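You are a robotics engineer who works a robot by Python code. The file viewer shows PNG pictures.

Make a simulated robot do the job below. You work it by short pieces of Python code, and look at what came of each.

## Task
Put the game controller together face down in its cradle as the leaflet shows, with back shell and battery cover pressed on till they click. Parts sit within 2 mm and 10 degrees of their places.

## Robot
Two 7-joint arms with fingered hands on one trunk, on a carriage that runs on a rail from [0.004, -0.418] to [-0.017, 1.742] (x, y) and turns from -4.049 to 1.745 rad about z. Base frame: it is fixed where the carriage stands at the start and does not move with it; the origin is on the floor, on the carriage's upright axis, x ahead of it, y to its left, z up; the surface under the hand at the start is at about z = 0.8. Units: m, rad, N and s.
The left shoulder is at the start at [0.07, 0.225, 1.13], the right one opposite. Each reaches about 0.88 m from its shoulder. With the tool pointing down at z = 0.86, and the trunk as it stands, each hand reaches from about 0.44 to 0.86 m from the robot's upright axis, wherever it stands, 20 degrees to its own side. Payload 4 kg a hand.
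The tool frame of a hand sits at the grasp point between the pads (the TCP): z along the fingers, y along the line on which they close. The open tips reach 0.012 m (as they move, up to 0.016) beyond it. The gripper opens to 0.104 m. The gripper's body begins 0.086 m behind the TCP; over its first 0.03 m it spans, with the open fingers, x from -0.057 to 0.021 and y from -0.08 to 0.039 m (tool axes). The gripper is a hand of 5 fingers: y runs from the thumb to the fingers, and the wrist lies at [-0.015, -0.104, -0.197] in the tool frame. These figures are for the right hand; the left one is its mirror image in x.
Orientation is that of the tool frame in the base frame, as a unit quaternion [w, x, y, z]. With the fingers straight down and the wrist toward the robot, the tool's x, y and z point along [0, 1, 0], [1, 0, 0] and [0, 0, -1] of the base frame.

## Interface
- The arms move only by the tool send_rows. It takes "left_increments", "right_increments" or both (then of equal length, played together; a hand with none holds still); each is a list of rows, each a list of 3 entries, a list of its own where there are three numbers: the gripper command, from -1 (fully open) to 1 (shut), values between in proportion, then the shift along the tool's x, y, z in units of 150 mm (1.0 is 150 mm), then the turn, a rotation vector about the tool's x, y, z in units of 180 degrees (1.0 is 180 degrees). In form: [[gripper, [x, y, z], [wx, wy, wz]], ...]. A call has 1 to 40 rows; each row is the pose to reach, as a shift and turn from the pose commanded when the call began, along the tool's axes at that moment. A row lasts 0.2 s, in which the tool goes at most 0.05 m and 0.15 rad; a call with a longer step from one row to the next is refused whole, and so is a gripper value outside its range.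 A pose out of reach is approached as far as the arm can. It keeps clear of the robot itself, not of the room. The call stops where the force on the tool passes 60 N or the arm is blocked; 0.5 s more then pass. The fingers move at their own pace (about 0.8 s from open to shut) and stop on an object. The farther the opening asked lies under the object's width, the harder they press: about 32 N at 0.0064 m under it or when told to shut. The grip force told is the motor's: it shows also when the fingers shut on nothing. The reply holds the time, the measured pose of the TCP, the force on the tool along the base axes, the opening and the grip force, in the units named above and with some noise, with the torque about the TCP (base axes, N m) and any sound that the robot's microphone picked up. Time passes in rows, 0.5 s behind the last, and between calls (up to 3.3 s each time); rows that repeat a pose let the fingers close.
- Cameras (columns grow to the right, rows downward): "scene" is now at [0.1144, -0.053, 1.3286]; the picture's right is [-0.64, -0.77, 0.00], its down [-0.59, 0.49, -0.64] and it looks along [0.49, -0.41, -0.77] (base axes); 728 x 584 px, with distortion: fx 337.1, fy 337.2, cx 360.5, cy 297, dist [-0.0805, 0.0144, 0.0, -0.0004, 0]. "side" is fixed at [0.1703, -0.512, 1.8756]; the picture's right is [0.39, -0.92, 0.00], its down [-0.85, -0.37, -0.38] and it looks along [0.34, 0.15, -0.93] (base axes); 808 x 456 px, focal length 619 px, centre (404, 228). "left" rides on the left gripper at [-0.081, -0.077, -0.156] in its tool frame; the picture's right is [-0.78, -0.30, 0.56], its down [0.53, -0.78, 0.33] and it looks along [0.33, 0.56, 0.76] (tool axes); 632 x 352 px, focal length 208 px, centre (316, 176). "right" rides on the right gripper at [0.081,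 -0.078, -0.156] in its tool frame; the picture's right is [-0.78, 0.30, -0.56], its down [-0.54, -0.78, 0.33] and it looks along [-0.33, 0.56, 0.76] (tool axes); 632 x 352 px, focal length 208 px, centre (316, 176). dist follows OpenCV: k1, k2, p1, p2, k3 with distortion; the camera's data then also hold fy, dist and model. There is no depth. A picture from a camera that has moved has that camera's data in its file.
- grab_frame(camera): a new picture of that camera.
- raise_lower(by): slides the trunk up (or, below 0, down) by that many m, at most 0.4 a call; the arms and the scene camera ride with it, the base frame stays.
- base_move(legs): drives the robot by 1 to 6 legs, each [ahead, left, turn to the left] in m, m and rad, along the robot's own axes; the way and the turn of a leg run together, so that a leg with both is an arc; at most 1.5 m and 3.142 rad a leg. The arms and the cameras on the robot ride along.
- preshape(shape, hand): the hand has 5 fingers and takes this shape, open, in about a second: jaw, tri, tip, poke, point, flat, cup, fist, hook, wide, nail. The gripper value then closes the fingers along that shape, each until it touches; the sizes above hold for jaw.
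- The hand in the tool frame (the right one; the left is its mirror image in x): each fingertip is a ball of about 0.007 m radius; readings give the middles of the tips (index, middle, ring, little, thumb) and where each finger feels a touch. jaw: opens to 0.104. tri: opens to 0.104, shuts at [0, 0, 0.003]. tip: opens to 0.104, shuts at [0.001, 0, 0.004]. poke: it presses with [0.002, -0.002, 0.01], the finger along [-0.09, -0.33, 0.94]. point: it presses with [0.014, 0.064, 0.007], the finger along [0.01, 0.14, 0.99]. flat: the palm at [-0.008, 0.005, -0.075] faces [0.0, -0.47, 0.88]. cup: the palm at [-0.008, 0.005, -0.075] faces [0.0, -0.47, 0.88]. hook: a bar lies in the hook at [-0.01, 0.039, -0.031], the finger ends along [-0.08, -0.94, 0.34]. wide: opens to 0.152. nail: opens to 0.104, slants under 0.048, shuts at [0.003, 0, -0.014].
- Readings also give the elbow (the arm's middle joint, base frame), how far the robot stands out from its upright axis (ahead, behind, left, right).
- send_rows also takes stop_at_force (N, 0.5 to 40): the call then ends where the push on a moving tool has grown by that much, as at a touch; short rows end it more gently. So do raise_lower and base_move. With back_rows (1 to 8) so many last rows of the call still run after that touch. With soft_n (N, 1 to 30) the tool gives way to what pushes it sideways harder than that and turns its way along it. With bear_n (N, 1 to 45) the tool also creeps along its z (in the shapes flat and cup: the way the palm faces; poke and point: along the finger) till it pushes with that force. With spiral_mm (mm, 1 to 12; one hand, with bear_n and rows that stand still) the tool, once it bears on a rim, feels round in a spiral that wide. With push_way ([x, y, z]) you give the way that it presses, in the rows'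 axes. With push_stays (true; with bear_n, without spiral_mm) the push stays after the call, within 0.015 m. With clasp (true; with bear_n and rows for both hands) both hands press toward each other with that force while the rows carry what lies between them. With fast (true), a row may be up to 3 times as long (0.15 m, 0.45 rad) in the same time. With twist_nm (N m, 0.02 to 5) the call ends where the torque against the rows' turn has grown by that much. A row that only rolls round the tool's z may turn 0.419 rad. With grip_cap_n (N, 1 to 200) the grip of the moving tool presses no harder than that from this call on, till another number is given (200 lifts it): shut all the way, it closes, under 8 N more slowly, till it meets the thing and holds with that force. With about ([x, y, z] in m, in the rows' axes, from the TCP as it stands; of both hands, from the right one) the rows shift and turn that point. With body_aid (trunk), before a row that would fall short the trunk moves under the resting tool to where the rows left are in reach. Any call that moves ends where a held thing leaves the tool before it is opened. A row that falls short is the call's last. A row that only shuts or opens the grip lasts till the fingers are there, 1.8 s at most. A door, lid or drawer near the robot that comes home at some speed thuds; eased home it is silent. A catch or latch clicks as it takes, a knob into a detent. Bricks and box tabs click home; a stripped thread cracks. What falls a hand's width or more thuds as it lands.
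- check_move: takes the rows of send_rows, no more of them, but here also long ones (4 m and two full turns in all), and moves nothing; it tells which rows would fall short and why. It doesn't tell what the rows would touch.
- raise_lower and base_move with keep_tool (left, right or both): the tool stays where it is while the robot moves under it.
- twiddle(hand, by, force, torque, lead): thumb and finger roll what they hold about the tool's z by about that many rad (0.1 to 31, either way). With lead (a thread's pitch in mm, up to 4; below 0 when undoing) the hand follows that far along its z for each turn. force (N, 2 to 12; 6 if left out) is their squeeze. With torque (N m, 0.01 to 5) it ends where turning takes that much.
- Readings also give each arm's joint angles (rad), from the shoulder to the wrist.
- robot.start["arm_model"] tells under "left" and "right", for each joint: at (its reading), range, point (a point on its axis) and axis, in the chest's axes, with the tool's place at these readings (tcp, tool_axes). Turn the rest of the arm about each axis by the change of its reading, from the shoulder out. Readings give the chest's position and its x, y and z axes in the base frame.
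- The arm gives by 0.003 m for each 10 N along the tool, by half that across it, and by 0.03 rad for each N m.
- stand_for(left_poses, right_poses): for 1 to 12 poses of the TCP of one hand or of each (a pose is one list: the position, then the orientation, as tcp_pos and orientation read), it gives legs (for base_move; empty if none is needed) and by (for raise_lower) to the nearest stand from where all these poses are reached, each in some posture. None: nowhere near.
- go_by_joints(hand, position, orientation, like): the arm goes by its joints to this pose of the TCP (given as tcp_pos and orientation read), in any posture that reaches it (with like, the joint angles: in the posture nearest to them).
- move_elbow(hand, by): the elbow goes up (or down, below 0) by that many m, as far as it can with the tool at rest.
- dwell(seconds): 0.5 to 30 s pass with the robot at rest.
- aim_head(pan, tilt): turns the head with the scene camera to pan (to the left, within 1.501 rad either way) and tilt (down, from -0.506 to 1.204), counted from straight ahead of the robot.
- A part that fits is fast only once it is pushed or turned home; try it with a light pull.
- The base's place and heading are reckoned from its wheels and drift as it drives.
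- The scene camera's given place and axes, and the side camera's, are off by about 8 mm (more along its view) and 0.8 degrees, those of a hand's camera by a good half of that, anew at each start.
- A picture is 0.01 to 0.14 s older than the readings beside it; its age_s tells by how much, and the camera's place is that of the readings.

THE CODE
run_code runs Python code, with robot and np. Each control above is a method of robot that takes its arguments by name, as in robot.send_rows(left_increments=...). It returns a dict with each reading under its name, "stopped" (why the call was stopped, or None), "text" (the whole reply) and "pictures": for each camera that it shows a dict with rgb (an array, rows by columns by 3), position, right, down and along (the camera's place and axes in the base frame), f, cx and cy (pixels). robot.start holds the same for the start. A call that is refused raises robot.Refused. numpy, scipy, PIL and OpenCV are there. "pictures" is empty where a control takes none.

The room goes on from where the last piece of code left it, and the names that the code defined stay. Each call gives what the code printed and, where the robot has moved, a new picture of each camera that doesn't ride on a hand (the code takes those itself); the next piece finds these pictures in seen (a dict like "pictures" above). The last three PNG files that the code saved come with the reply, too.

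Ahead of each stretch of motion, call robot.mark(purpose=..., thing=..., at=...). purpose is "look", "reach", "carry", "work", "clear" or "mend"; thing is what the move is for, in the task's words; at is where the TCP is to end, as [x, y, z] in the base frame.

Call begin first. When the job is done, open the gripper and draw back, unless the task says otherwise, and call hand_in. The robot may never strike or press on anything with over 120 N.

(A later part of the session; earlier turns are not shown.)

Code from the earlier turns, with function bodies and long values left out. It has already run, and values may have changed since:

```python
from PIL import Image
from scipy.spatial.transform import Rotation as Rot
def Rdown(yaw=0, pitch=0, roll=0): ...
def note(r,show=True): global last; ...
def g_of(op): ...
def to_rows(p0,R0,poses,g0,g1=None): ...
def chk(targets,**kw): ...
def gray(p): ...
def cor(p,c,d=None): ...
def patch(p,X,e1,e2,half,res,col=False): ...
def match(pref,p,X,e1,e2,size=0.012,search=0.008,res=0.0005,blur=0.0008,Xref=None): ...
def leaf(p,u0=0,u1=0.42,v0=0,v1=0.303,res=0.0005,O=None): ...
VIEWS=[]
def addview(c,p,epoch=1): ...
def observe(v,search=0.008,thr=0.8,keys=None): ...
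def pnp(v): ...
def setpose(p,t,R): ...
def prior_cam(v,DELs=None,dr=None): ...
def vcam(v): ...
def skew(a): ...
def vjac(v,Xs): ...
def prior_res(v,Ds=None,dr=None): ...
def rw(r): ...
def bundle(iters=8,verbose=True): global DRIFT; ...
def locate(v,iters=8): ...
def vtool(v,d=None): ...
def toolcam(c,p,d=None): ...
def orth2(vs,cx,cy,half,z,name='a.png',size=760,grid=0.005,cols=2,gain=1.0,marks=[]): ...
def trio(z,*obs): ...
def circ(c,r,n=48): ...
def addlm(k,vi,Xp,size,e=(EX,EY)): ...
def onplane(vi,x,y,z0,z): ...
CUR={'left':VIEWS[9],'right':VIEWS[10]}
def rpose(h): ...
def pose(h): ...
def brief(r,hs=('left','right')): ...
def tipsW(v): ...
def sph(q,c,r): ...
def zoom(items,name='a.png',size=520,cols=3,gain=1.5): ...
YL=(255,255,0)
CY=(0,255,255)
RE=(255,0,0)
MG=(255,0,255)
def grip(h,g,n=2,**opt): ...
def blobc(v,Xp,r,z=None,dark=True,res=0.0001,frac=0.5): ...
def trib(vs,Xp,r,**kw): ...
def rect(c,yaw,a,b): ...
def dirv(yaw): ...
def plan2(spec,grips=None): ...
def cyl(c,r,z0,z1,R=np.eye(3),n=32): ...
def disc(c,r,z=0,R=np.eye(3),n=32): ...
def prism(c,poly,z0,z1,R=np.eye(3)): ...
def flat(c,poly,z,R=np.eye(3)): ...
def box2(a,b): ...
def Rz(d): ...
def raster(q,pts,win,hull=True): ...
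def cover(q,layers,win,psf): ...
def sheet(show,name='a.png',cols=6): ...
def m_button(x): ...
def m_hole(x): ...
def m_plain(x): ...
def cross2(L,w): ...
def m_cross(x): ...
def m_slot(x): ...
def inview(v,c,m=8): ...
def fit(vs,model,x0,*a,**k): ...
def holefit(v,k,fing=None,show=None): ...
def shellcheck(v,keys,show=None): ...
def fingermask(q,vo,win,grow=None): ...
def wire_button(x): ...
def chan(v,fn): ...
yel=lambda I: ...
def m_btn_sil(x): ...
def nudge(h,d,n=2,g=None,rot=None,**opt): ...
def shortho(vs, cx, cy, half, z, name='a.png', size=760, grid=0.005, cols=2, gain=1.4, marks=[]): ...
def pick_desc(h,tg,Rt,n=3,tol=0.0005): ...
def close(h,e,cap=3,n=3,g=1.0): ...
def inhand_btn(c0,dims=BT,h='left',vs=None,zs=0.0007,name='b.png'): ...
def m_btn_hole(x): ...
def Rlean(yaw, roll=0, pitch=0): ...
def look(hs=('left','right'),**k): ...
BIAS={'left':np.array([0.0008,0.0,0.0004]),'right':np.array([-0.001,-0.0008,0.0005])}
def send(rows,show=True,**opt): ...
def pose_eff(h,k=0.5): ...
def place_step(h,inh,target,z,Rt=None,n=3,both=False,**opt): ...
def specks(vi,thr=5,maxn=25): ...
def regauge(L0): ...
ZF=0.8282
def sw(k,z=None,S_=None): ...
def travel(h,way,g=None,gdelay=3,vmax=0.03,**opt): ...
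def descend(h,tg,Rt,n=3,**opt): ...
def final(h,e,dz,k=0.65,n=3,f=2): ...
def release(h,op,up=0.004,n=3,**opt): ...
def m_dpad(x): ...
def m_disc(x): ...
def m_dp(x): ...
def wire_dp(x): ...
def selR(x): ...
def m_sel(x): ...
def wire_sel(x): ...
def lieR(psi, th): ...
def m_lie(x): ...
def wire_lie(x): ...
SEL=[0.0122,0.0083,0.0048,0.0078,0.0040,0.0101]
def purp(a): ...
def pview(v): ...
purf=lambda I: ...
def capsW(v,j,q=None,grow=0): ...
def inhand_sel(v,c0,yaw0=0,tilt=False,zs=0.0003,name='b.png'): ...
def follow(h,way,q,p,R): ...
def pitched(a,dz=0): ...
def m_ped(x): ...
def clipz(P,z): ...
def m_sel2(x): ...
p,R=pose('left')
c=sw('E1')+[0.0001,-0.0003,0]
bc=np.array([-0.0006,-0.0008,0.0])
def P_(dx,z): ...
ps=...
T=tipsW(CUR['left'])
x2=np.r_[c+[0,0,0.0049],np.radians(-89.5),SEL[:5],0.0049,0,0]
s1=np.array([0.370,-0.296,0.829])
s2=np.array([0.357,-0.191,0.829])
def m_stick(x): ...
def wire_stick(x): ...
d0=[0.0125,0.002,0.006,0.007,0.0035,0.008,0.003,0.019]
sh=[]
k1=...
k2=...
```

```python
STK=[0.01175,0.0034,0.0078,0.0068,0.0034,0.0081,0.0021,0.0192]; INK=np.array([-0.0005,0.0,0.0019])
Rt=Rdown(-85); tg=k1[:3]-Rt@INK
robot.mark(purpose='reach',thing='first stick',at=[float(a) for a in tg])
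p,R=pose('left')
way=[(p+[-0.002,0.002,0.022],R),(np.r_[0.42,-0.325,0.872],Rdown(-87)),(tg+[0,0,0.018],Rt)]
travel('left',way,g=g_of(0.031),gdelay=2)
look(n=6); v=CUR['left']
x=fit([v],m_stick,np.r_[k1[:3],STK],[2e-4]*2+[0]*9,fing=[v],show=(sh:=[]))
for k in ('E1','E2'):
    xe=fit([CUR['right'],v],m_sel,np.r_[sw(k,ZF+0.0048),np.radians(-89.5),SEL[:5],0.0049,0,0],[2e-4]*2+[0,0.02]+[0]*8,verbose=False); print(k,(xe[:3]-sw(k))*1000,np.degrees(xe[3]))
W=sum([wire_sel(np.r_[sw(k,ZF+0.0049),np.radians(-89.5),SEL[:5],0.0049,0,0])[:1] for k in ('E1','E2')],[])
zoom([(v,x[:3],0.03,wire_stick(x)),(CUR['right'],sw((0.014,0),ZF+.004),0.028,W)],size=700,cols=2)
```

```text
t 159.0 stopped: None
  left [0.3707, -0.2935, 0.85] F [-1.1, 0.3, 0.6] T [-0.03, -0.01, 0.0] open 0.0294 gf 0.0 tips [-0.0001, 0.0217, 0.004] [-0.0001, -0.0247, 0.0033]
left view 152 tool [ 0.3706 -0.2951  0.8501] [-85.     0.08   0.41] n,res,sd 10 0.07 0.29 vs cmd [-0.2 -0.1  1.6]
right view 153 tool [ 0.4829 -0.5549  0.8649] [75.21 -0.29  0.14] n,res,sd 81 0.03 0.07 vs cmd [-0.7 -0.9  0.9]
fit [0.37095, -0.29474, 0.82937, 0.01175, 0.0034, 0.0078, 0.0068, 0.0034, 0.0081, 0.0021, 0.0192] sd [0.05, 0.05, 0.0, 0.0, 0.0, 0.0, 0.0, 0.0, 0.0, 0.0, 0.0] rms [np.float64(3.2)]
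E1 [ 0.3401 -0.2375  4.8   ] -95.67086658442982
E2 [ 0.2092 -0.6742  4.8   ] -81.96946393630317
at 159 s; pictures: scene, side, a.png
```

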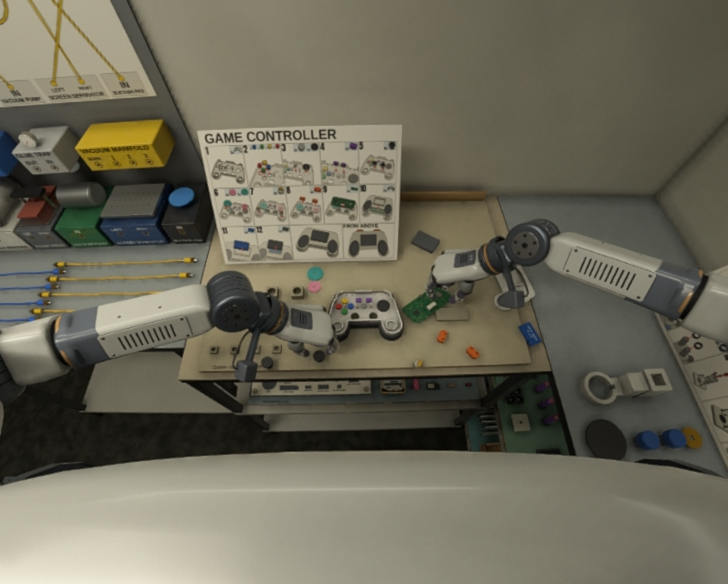

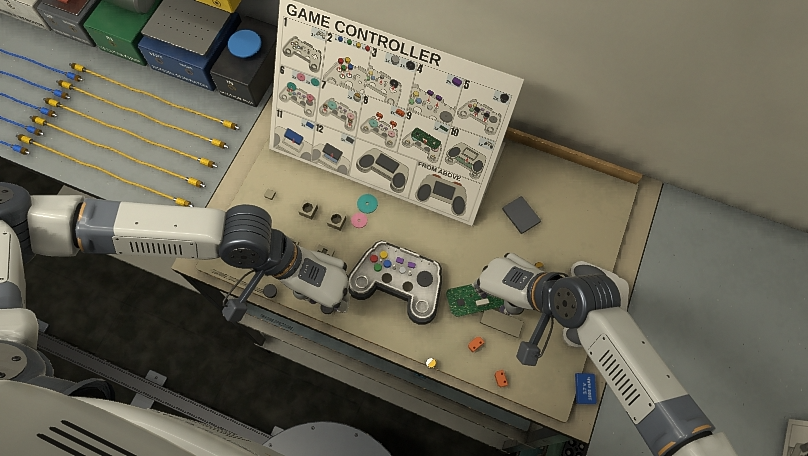

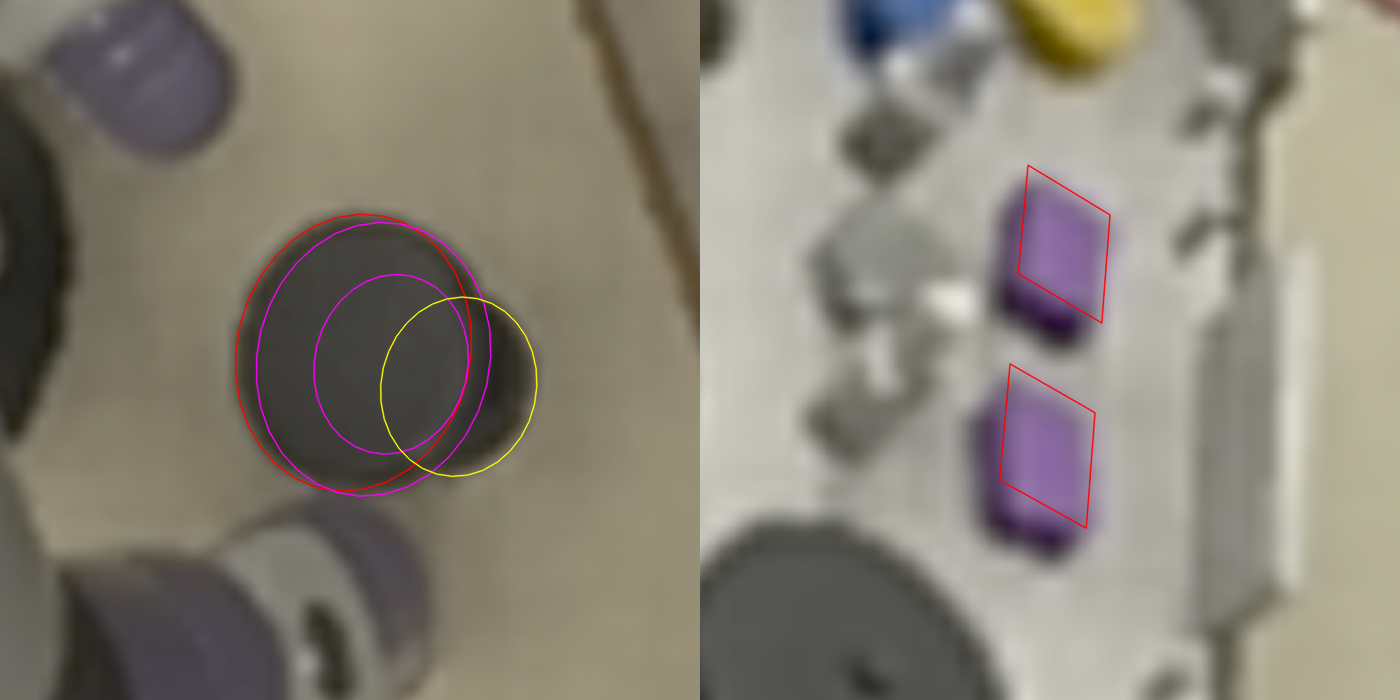

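```python
c=np.array([0.3708,-0.2947,0.8294]); tg=c-Rt@INK
e=descend('left',tg,Rt,stop_at_force=3)
v=CUR['left']; p,R=vtool(v); T=tipsW(v)
x=fit([v],m_stick,np.r_[c,STK],[2e-4]*2+[0]*9,fing=[v],show=(sh:=[])); print(R.T@(x[:3]-p))
zoom([(v,x[:3],0.032,wire_stick(x)[:2]+[(sph(vcam(v),T[0],.0063),CY),(sph(vcam(v),T[4],.0077),CY)])],size=600,cols=1)
```

```text
t 160.2 stopped: None
  left [0.3723, -0.2939, 0.8307] F [-0.1, -0.5, 0.0] T [0.03, -0.02, -0.04] open 0.0294 gf 0.1 tips [-0.0001, 0.0217, 0.004] [-0.0001, -0.0247, 0.0033]
left view 154 tool [ 0.372  -0.2951  0.8302] [-85.05   0.08  -0.04] n,res,sd 11 0.06 0.28 vs cmd [ 0.6 -0.3 -0. ]
err [-0.73  0.44  1.14]
fit [0.3709, -0.29491, 0.8294, 0.01175, 0.0034, 0.0078, 0.0068, 0.0034, 0.0081, 0.0021, 0.0192] sd [0.05, 0.06, 0.0, 0.0, 0.0, 0.0, 0.0, 0.0, 0.0, 0.0, 0.0] rms [np.float64(3.3)]
[-0.0011 -0.0003  0.0008]
at 160 s; pictures: scene, side, a.png
```

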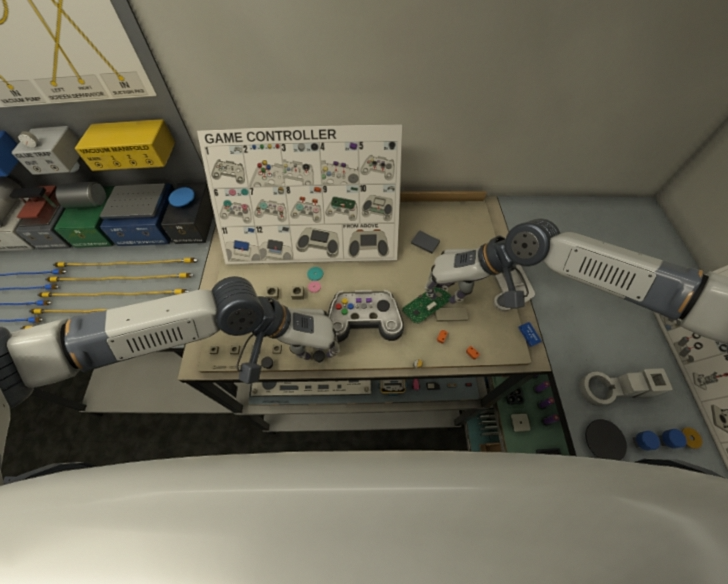

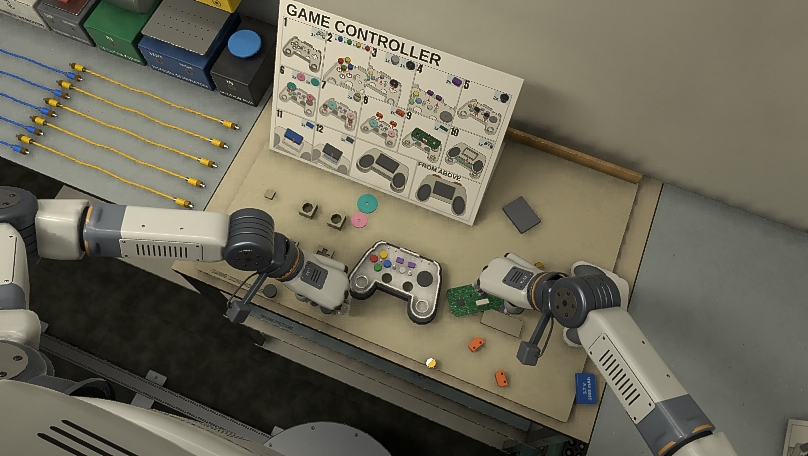

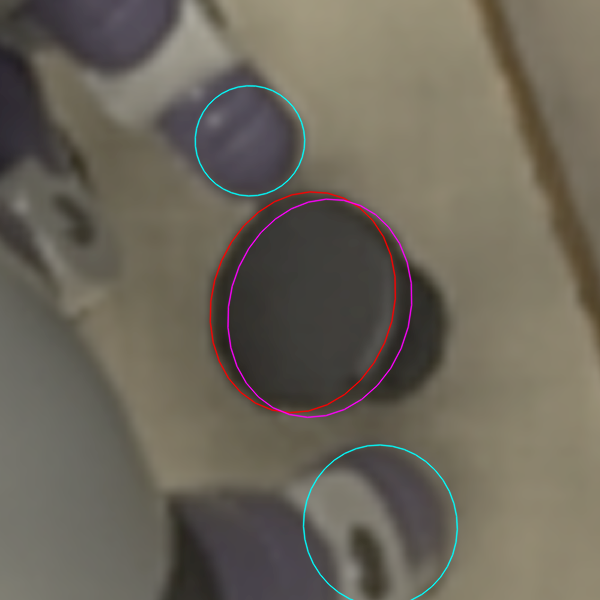

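```python
close('left',np.array([-0.0007,0.0003,0.0008]),cap=3)
look(('left',),n=6); v=CUR['left']; p,R=vtool(v); T=tipsW(v)
x=fit([v],m_stick,np.r_[c,STK],[2e-4]*2+[0]*9,fing=[v],show=(sh:=[])); inh=R.T@(x[:3]-p); print(inh)
zoom([(v,x[:3],0.032,wire_stick(x))],size=600,cols=1)
```

```text
t 161.4 stopped: None
  left [0.3727, -0.2935, 0.8329] F [-0.2, 0.1, -0.5] T [0.02, -0.01, 0.0] open 0.0181 gf 3.0 tips [-0.0002, 0.017, 0.0037] [-0.0002, -0.0185, 0.0027]
  > left_mean force: [-0.06, -0.18, -0.13]
  > left_touch: [[-0.0002, 0.0117, 0.0041], -, -, -, [-0.0011, -0.0121, 0.0033]]
  > right_mean force: [-0.07, 0.1, 0.23]
left view 155 tool [ 0.3721 -0.2947  0.8318] [-85.04   0.12  -0.06] n,res,sd 14 0.05 0.23 vs cmd [ 1.4 -0.2  0.8]
fit [0.37126, -0.2947, 0.8294, 0.01175, 0.0034, 0.0078, 0.0068, 0.0034, 0.0081, 0.0021, 0.0192] sd [0.05, 0.07, 0.0, 0.0, 0.0, 0.0, 0.0, 0.0, 0.0, 0.0, 0.0] rms [np.float64(3.0)]
[-0.0009 -0.      0.0024]
at 161 s; pictures: scene, side, a.png
```

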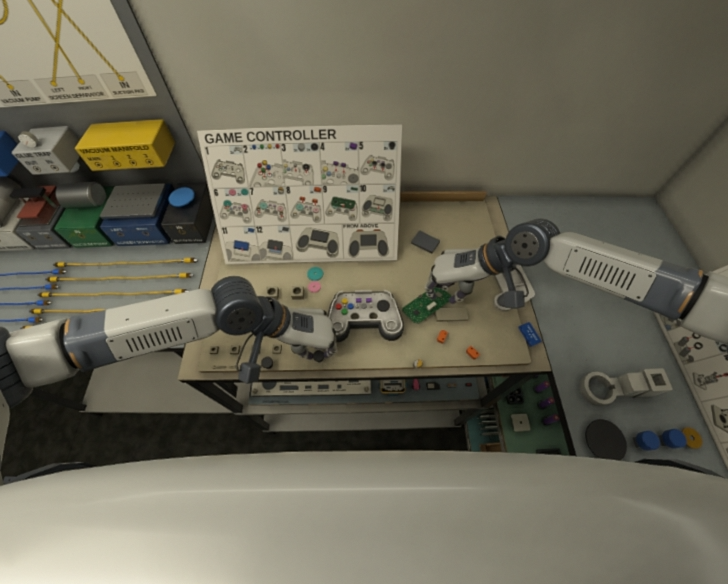

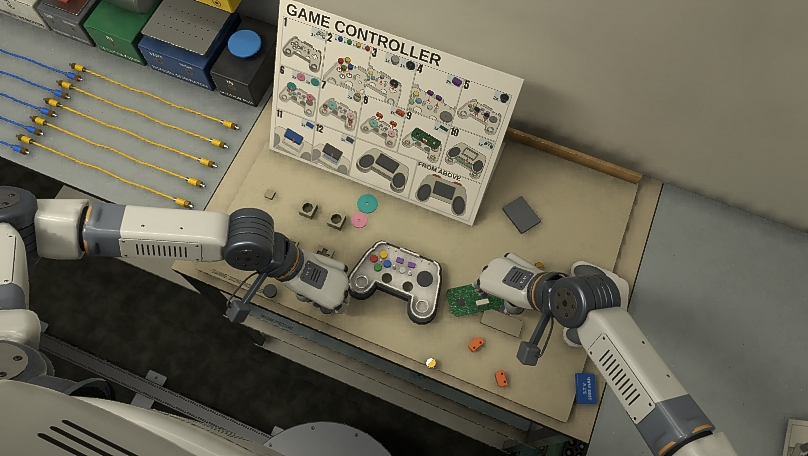

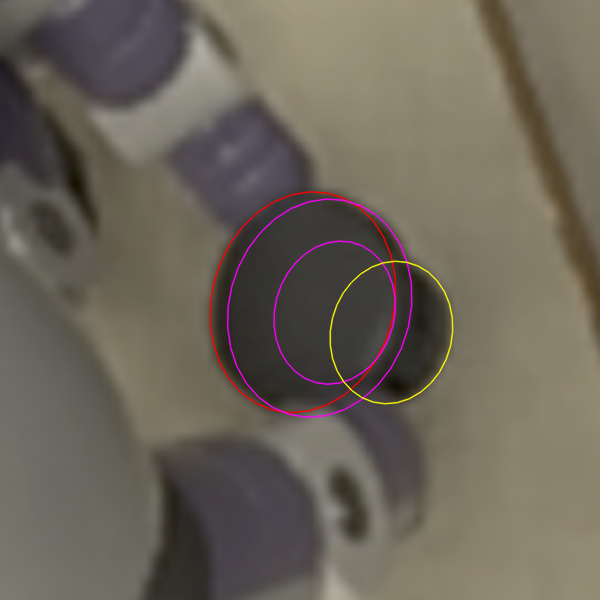

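```python
Rt=Rdown(-89); tS=sw('S2')+[0.0001,-0.0003,0]; tgt=np.r_[tS[:2],0.8545]-Rt@inh*np.array([1,1,0])
robot.mark(purpose='carry',thing='first stick',at=[float(a) for a in np.r_[tS[:2],0.841]])
p,R=pose('left')
way=[(p+[0.002,-0.003,0.03],R),(np.r_[0.41,-0.36,0.878],Rdown(-87)),(tgt+[-0.002,0.002,0.021],Rt),(tgt,Rt)]
travel('left',way)
look(n=6); v=CUR['left']; p,R=vtool(v)
x=fit([v,CUR['right']],m_stick,np.r_[p+R@inh,STK,0,0],[2e-4]*3+[0]*8+[0.02,0.02],fing=[v],show=(sh:=[]),prior=[.002,.002,.001]+[1]*8+[.1,.1]); print(R.T@(x[:3]-p),np.degrees(x[11:]))
shellcheck(v,['S1','S2']); shellcheck(CUR['right'],['S1','S2'])
zoom([(w,x[:3]-[0,0,.012],0.03,wire_stick(x)+[(circ(tS,0.0095),CY)]) for w in (v,CUR['right'])],size=700,cols=2,gain=1.7)
```

```text
t 163.7 stopped: None
  left [0.461, -0.4076, 0.8547] F [-0.6, -0.4, -0.4] T [0.0, 0.01, 0.04] open 0.0177 gf 3.0 tips [-0.0002, 0.017, 0.0037] [-0.0002, -0.0185, 0.0027]
  > left_touch: [[-0.0004, 0.0121, 0.0039], -, -, -, [0.0004, -0.012, 0.003]]
left view 156 tool [ 0.4614 -0.4078  0.855 ] [-88.95   0.21   0.04] n,res,sd 9 0.22 0.31 vs cmd [ 0.3 -0.2  1.1]
right view 157 tool [ 0.483  -0.5549  0.865 ] [75.23 -0.27  0.14] n,res,sd 68 0.04 0.08 vs cmd [-0.5 -0.9  1. ]
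fit [0.46034, -0.40738, 0.85373, 0.01175, 0.0034, 0.0078, 0.0068, 0.0034, 0.0081, 0.0021, 0.0192, -0.00073, 0.01341] sd [0.09, 0.15, 0.12, 0.0, 0.0, 0.0, 0.0, 0.0, 0.0, 0.0, 0.0, 11.38, 8.32] rms [np.float64(4.9), np.float64(8.9)]
[-0.001  -0.0005  0.0013] [-0.042   0.7686]
left {'S1': [0.03, -1.09], 'S2': [0.67, -0.52]}
right {'S1': [0.36, 0.39], 'S2': [0.5, -0.54]}
at 164 s; pictures: scene, side, a.png
```

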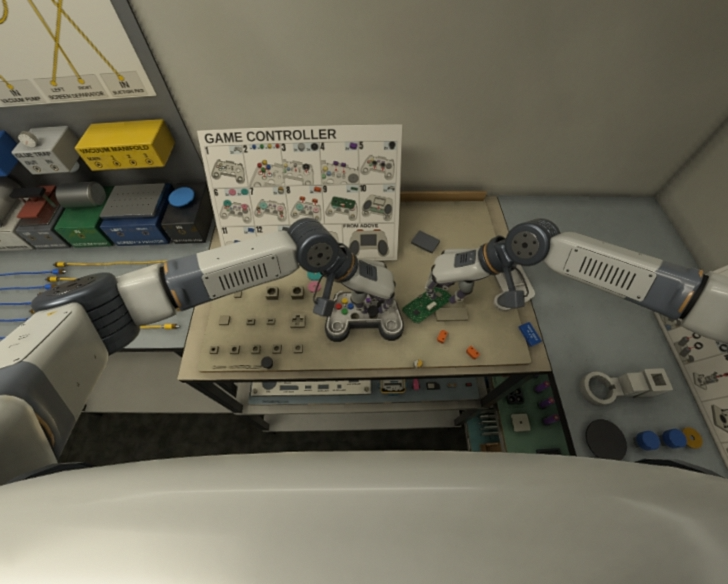

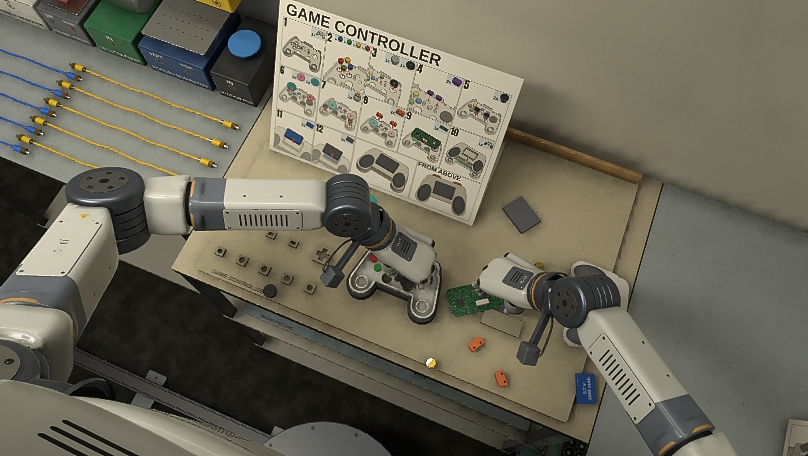

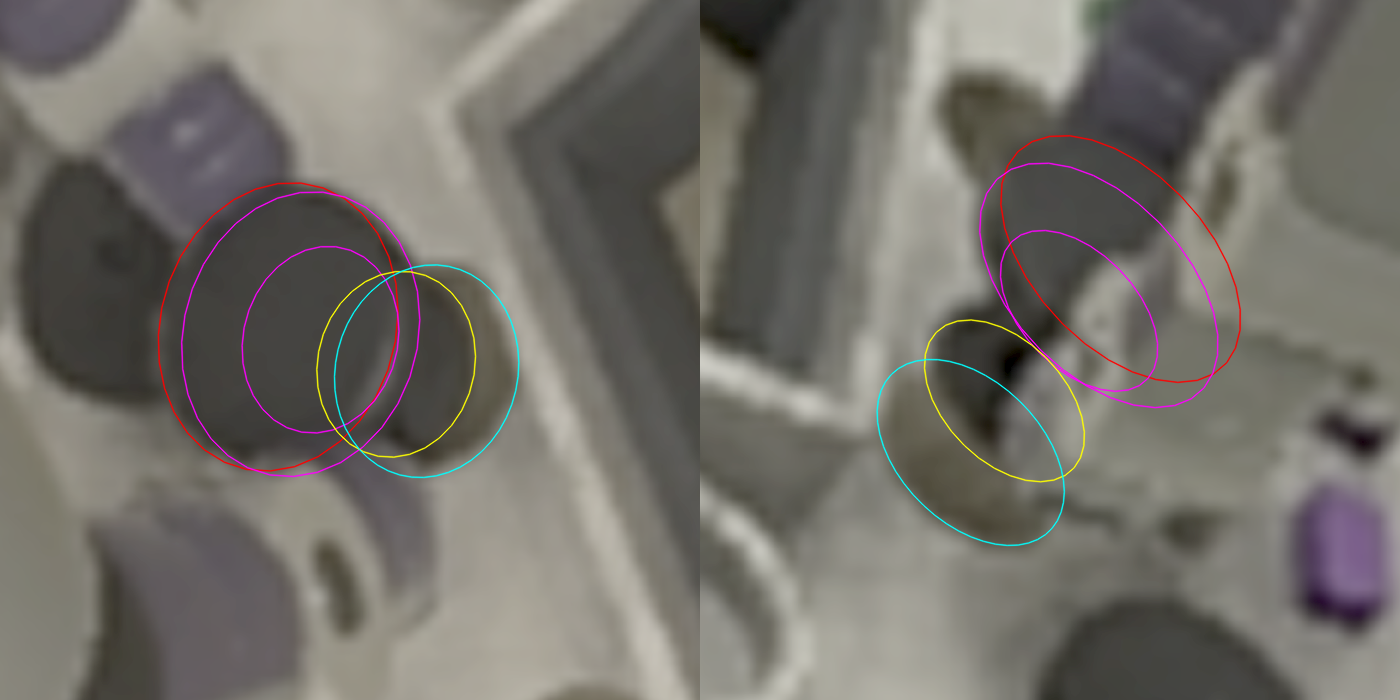

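```python
inh=np.array([-0.0008,-0.0003,0.0019]); tS=sw('S2')+[0.0003,-0.0005,0]
e=place_step('left',inh,tS,0.8408,Rt,n=4,both=True,stop_at_force=2.5)
v=CUR['left']; p,R=vtool(v)
x=fit([v,CUR['right']],m_stick,np.r_[p+R@inh,STK[:7],0.0105,0,0],[2e-4]*3+[0]*8+[0,0],fing=[v],show=(sh:=[]),prior=[.002,.002,.0006]+[1]*8+[.1,.1]); print(R.T@(x[:3]-p),(x[:3]-sw('S2'))*1000)
shellcheck(v,['S1']); shellcheck(CUR['right'],['S1'])
zoom([(w,x[:3]-[0,0,.005],0.03,wire_stick(x)[:2]+[(circ(tS,0.0095),CY)]) for w in (v,CUR['right'])],size=700,cols=2,gain=1.7)
```

```text
t 164.9 stopped: None
  left [0.463, -0.407, 0.8415] F [0.0, 0.3, 0.4] T [0.01, 0.03, -0.02] open 0.0177 gf 3.2 tips [-0.0002, 0.017, 0.0037] [-0.0002, -0.0185, 0.0027]
  > left_touch: [[0.0005, 0.0122, 0.0047], -, -, -, [-0.0002, -0.0117, 0.0032]]
left view 158 tool [ 0.4623 -0.4088  0.8401] [-88.94  -0.24  -0.02] n,res,sd 11 0.2 0.25 vs cmd [ 1.1 -0.1  0.1]
right view 159 tool [ 0.4829 -0.555   0.865 ] [75.23 -0.26  0.15] n,res,sd 71 0.03 0.08 vs cmd [-0.6 -1.   1. ]
part err [-0.92  0.18] z 0.8401
fit [0.46084, -0.40821, 0.83784, 0.01175, 0.0034, 0.0078, 0.0068, 0.0034, 0.0081, 0.0021, 0.0105, 0.0, 0.0] sd [0.05, 0.05, 0.07, 0.0, 0.0, 0.0, 0.0, 0.0, 0.0, 0.0, 0.0, 0.0, 0.0] rms [np.float64(4.4), np.float64(9.7)]
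[-0.0015 -0.0006  0.0023] [ 0.559  -0.4085  9.6366]
left {'S1': [0.13, -1.07]}
right {'S1': [0.64, -0.77]}
at 165 s; pictures: scene, side, a.png
```

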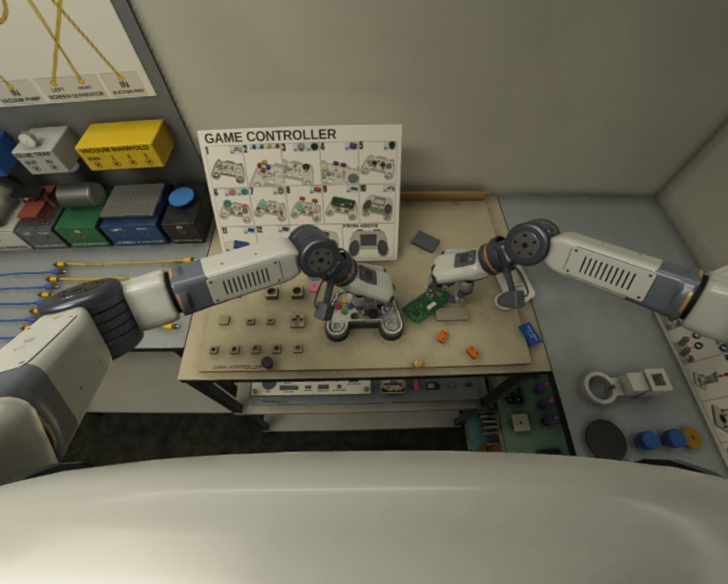

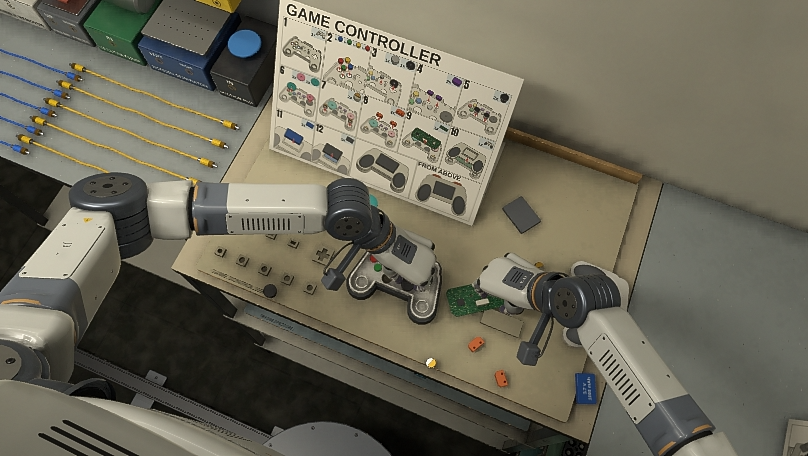

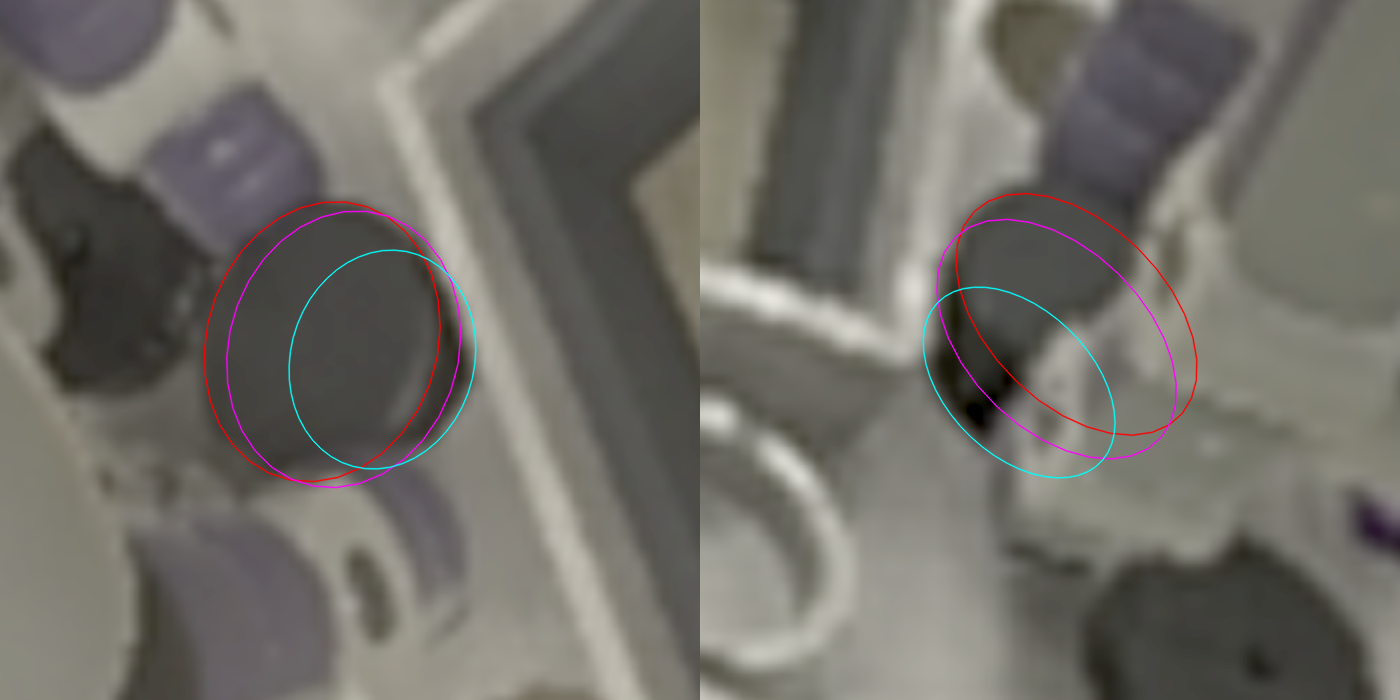

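```python
robot.mark(purpose='clear',thing='first stick',at=[0.462,-0.4088,0.847])
release('left',0.028,up=0.007)
look(n=6); v=CUR['left']
def m_st2(x):
    c=x[:3]; R=Rot.from_rotvec([x[5],x[6],0]).as_matrix(); return [cyl(c,x[3],-x[4],0,R),disc(c,x[3],0,R)]
x=fit([v,CUR['right']],m_st2,np.r_[sw('S2',ZF+0.005),0.01175,0.0034,0,0],[2e-4]*3+[0,0,0.02,0.02],fing=[v],show=(sh:=[]),prior=[1,1,1,1,1,.1,.1]); print((x[:3]-sw('S2'))*1000,np.degrees(x[5:]))
shellcheck(v,['S1']); shellcheck(CUR['right'],['S1'])
zoom([(w,x[:3],0.03,[(circ(x[:3],0.01175),RE)]) for w in (v,CUR['right'])],size=700,cols=2,gain=1.7)
```

```text
t 166.6 stopped: None
  left [0.4617, -0.4073, 0.8477] F [0.4, 0.7, 0.2] T [-0.02, 0.02, 0.01] open 0.0295 gf 0.0 tips [-0.0001, 0.021, 0.0039] [0.0003, -0.0213, 0.0025]
left view 160 tool [ 0.4615 -0.408   0.8476] [-88.79  -0.31   0.17] n,res,sd 14 0.21 0.19 vs cmd [0.3 0.7 0.6]
right view 161 tool [ 0.4829 -0.5549  0.865 ] [75.22 -0.27  0.15] n,res,sd 69 0.03 0.07 vs cmd [-0.6 -0.9  1. ]
fit [0.4605, -0.40873, 0.83254, 0.01175, 0.0034, -0.00133, 0.0261] sd [0.05, 0.05, 0.06, 0.0, 0.0, 6.7, 8.65] rms [np.float64(5.2), np.float64(8.1)]
[ 0.2144 -0.929   4.3362] [-0.0763  1.4952]
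left {'S1': [-0.2, -0.91]}
right {'S1': [0.52, -0.86]}
at 167 s; pictures: scene, side, a.png
```

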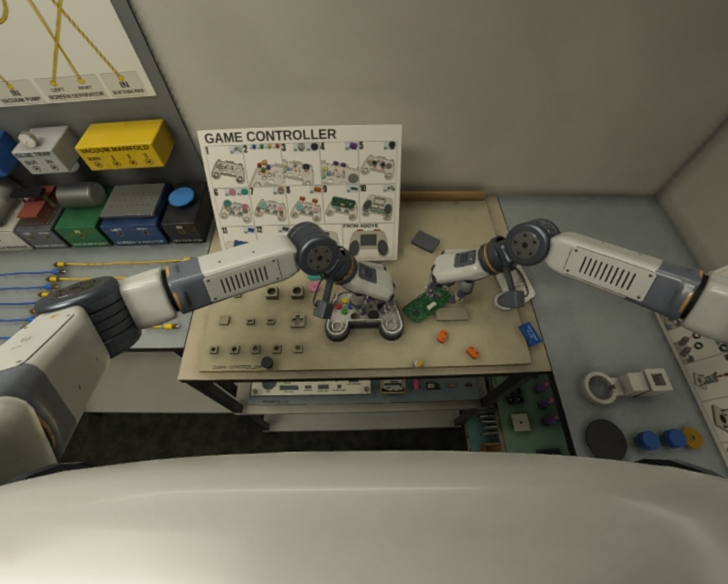

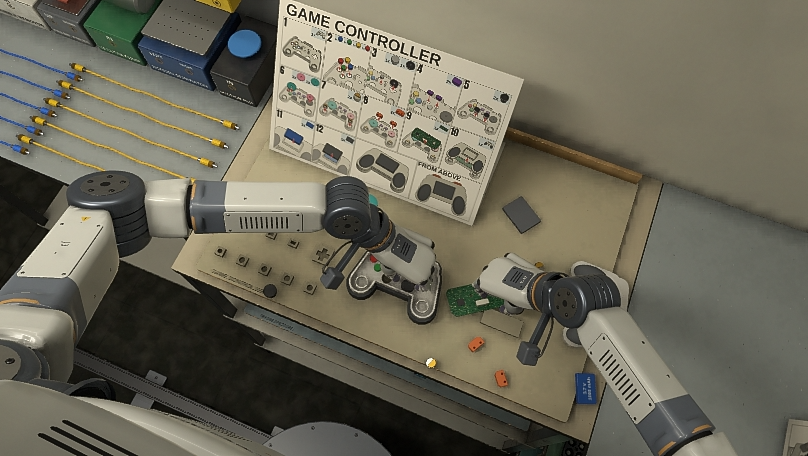

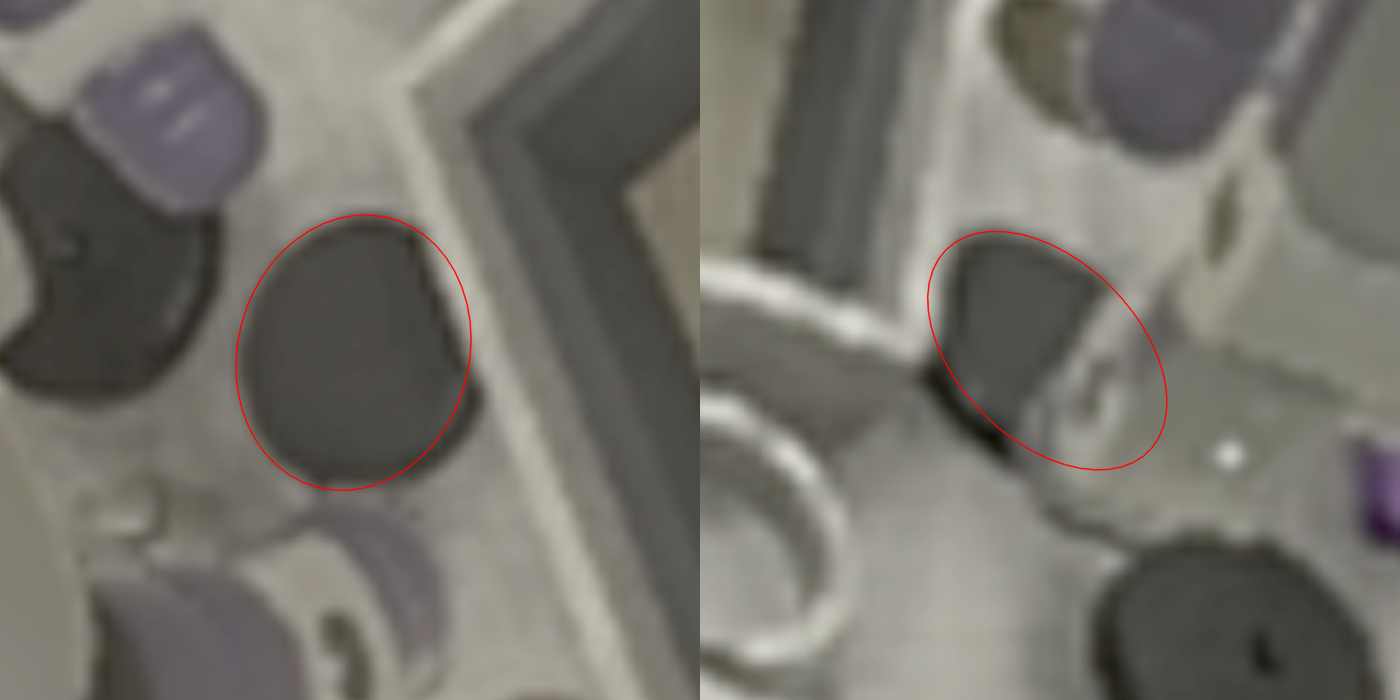

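```python
Rt=Rdown(-72); c=np.array([k2[0],k2[1],0.8294]); INK=np.array([-0.0003,0.0,0.0018]); tg=c-Rt@INK
robot.mark(purpose='reach',thing='second stick',at=[float(a) for a in tg])
p,R=pose('left')
way=[(p+[-0.002,0.003,0.02],R),(np.r_[0.39,-0.25,0.872],Rdown(-76)),(tg+[0,0,0.018],Rt)]
travel('left',way,g=g_of(0.031),gdelay=3,vmax=0.035)
look(n=6); v=CUR['left']; p,R=vtool(v)
x=fit([v],m_stick,np.r_[c,STK],[2e-4]*2+[0]*9,fing=[v],show=(sh:=[]))
x2=fit([CUR['right']],m_st2,np.r_[sw('S2',ZF+0.0043),0.01175,0.0034,0,0],[2e-4]*2+[0,0,0,0,0]); print((x2[:3]-sw('S2'))*1000); shellcheck(CUR['right'],['S1'])
zoom([(v,x[:3],0.03,wire_stick(x)),(CUR['right'],sw((-0.01,0),ZF+.004),0.045,[(circ(x2[:3],0.01175),RE)])],size=700,cols=2)
```

```text
t 169.0 stopped: None
  left [0.359, -0.1906, 0.8507] F [1.0, 0.0, 0.2] T [-0.02, 0.0, 0.04] open 0.0314 gf 0.0 tips [0.0002, 0.0222, 0.0042] [0.0005, -0.0236, 0.0038]
left view 162 tool [ 0.3599 -0.1907  0.8507] [-72.08   0.2    0.02] n,res,sd 45 0.05 0.22 vs cmd [ 2.1 -0.5  1.4]
right view 163 tool [ 0.4828 -0.555   0.865 ] [75.21 -0.29  0.15] n,res,sd 82 0.03 0.07 vs cmd [-0.8 -1.   1. ]
fit [0.35806, -0.18977, 0.8294, 0.01175, 0.0034, 0.0078, 0.0068, 0.0034, 0.0081, 0.0021, 0.0192] sd [0.07, 0.05, 0.0, 0.0, 0.0, 0.0, 0.0, 0.0, 0.0, 0.0, 0.0] rms [np.float64(4.0)]
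fit [0.45989, -0.40861, 0.8325, 0.01175, 0.0034, 0.0, 0.0] sd [0.05, 0.05, 0.0, 0.0, 0.0, 0.0, 0.0] rms [np.float64(7.1)]
[-0.3914 -0.8092  4.3   ]
right {'S1': [-0.12, 0.11]}
at 169 s; pictures: scene, side, a.png
```

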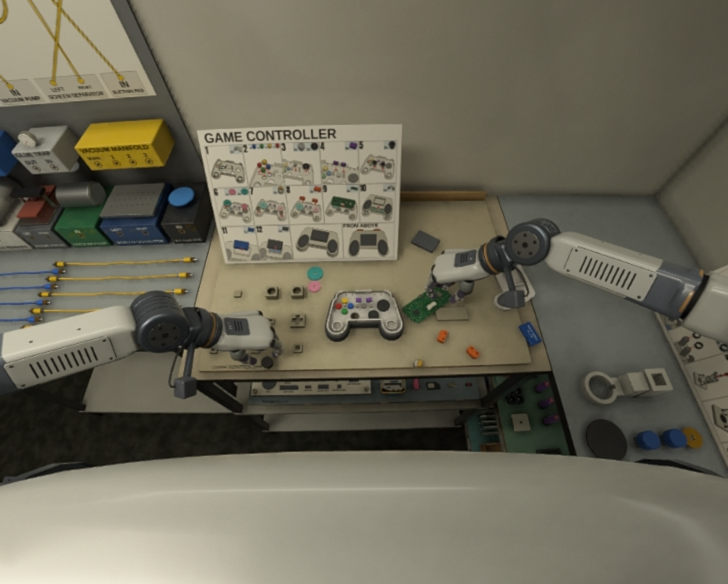

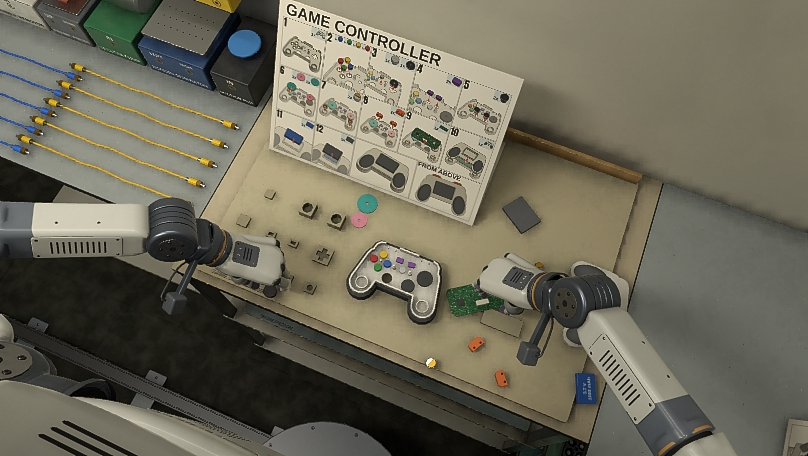

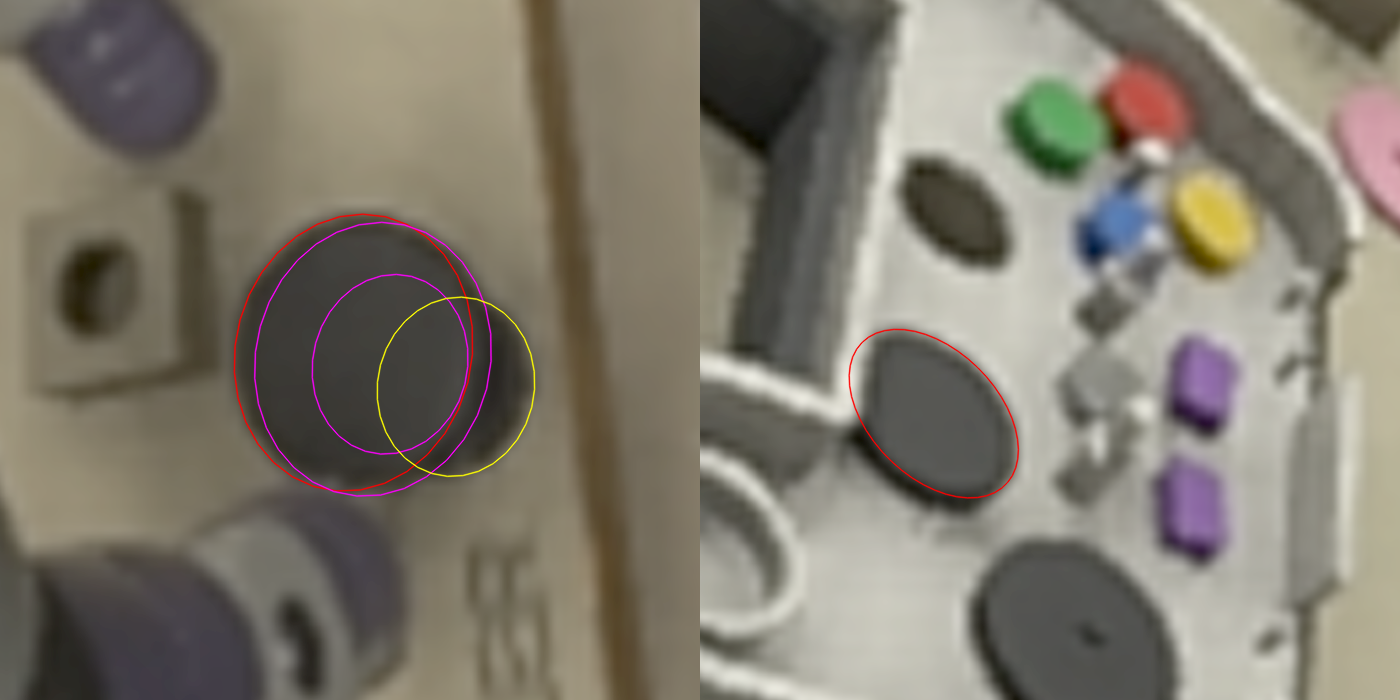

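```python
c=x[:3].copy(); tg=c-Rt@INK
e=descend('left',tg,Rt,stop_at_force=3)
v=CUR['left']; p,R=vtool(v); T=tipsW(v)
x=fit([v],m_stick,np.r_[c,STK],[2e-4]*2+[0]*9,fing=[v],show=(sh:=[])); print(R.T@(x[:3]-p))
```

```text
t 170.2 stopped: None
  left [0.36, -0.1891, 0.8316] F [-1.1, 1.0, -1.0] T [0.0, 0.01, 0.04] open 0.0314 gf 0.0 tips [0.0002, 0.0222, 0.0042] [0.0005, -0.0236, 0.0038]
left view 164 tool [ 0.3589 -0.1892  0.8307] [-72.08  -0.18  -0.25] n,res,sd 44 0.06 0.24 vs cmd [1.8 0.4 0.4]
err [-0.52 -0.46  0.53]
fit [0.3585, -0.19002, 0.8294, 0.01175, 0.0034, 0.0078, 0.0068, 0.0034, 0.0081, 0.0021, 0.0192] sd [0.08, 0.07, 0.0, 0.0, 0.0, 0.0, 0.0, 0.0, 0.0, 0.0, 0.0] rms [np.float64(3.8)]
[-0.0006  0.0006  0.0013]
at 170 s; pictures: scene, side
```

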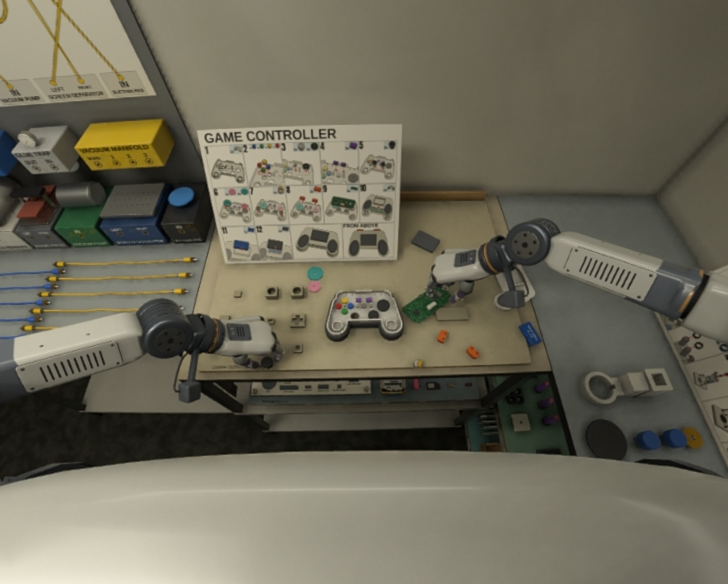

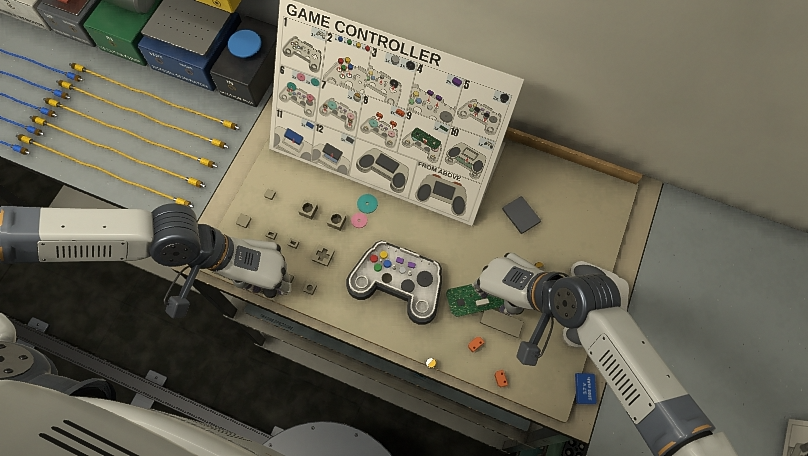

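```python
close('left',np.array([-0.0004,-0.0005,0.0002]),cap=3)
look(('left',),n=6); v=CUR['left']; p,R=vtool(v)
x=fit([v],m_stick,np.r_[c,STK],[2e-4]*2+[0]*9,fing=[v],show=(sh:=[])); inh=R.T@(x[:3]-p); print(inh)
if abs(inh[0]+0.0002)<0.0013 and 0.0006<inh[2]<0.0028 and last['left_opening']>0.016:
    Rt=Rdown(-79); tS=sw('S1')+[0.0001,-0.0004,0]; tgt=np.r_[tS[:2],0.8545]-Rt@inh*np.array([1,1,0])
    robot.mark(purpose='carry',thing='second stick',at=[float(a) for a in np.r_[tS[:2],0.841]])
    p,R=pose('left'); BIAS['left']=np.array([0.0004,0.0002,0.0007])
    way=[(p+[0.002,-0.003,0.03],R),(np.r_[0.41,-0.29,0.878],Rdown(-76)),(tgt+[-0.002,0.003,0.021],Rt),(tgt,Rt)]
    travel('left',way)
    look(n=6); v=CUR['left']; p,R=vtool(v)
    x=fit([v,CUR['right']],m_stick,np.r_[p+R@inh,STK,0,0],[2e-4]*3+[0]*8+[0.02,0.02],fing=[v],show=(sh:=[]),prior=[.002,.002,.001]+[1]*8+[.1,.1]); print(R.T@(x[:3]-p),np.degrees(x[11:]))
    shellcheck(v,['S1']); shellcheck(CUR['right'],['S1'])
    zoom([(w,x[:3]-[0,0,.012],0.03,wire_stick(x)+[(circ(tS,0.0095),CY)]) for w in (v,CUR['right'])],size=700,cols=2,gain=1.7)
```

```text
t 171.5 stopped: None
  left [0.3599, -0.1888, 0.8317] F [-0.2, -0.3, -0.2] T [0.0, 0.03, -0.03] open 0.021 gf 2.9 tips [-0.0009, 0.0182, 0.004] [0.0001, -0.0175, 0.0026]
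  > left_mean force: [0.04, 0.05, 0.13]
  > left_touch: [[-0.0009, 0.0133, 0.0041], -, -, -, [-0.0006, -0.0118, 0.0029]]
  > right_mean force: [-0.03, 0.28, 0.12]
left view 165 tool [ 0.3588 -0.1888  0.8307] [-72.09  -0.18  -0.2 ] n,res,sd 39 0.05 0.21 vs cmd [2.1 1.3 0.3]
fit [0.35787, -0.19011, 0.8294, 0.01175, 0.0034, 0.0078, 0.0068, 0.0034, 0.0081, 0.0021, 0.0192] sd [0.07, 0.08, 0.0, 0.0, 0.0, 0.0, 0.0, 0.0, 0.0, 0.0, 0.0] rms [np.float64(4.0)]
[-0.0013  0.001   0.0013]
t 174.1 stopped: None
  left [0.4622, -0.3657, 0.8532] F [1.1, 0.0, -0.5] T [-0.04, 0.02, 0.01] open 0.021 gf 3.7 tips [-0.0009, 0.0182, 0.004] [0.0001, -0.0175, 0.0026]
  > left_touch: [[-0.0007, 0.0141, 0.0044], -, -, -, [0.0, -0.0111, 0.0034]]
left view 166 tool [ 0.4617 -0.3674  0.8539] [-78.86   0.29  -0.14] n,res,sd 16 0.22 0.17 vs cmd [ 1.2 -0.1  0.2]
right view 167 tool [ 0.4829 -0.5548  0.8652] [75.24 -0.26  0.13] n,res,sd 75 0.03 0.07 vs cmd [-0.6 -0.8  1.2]
fit [0.46057, -0.36878, 0.85268, 0.01175, 0.0034, 0.0078, 0.0068, 0.0034, 0.0081, 0.0021, 0.0192, -0.00528, 0.00211] sd [0.07, 0.08, 0.08, 0.0, 0.0, 0.0, 0.0, 0.0, 0.0, 0.0, 0.0, 6.79, 5.97] rms [np.float64(4.4), np.float64(7.2)]
[-0.0014  0.0011  0.0012] [-0.3023  0.121 ]
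left {'S1': [1.41, -0.43]}
right {'S1': [0.93, -1.16]}
at 174 s; pictures: scene, side, a.png
```

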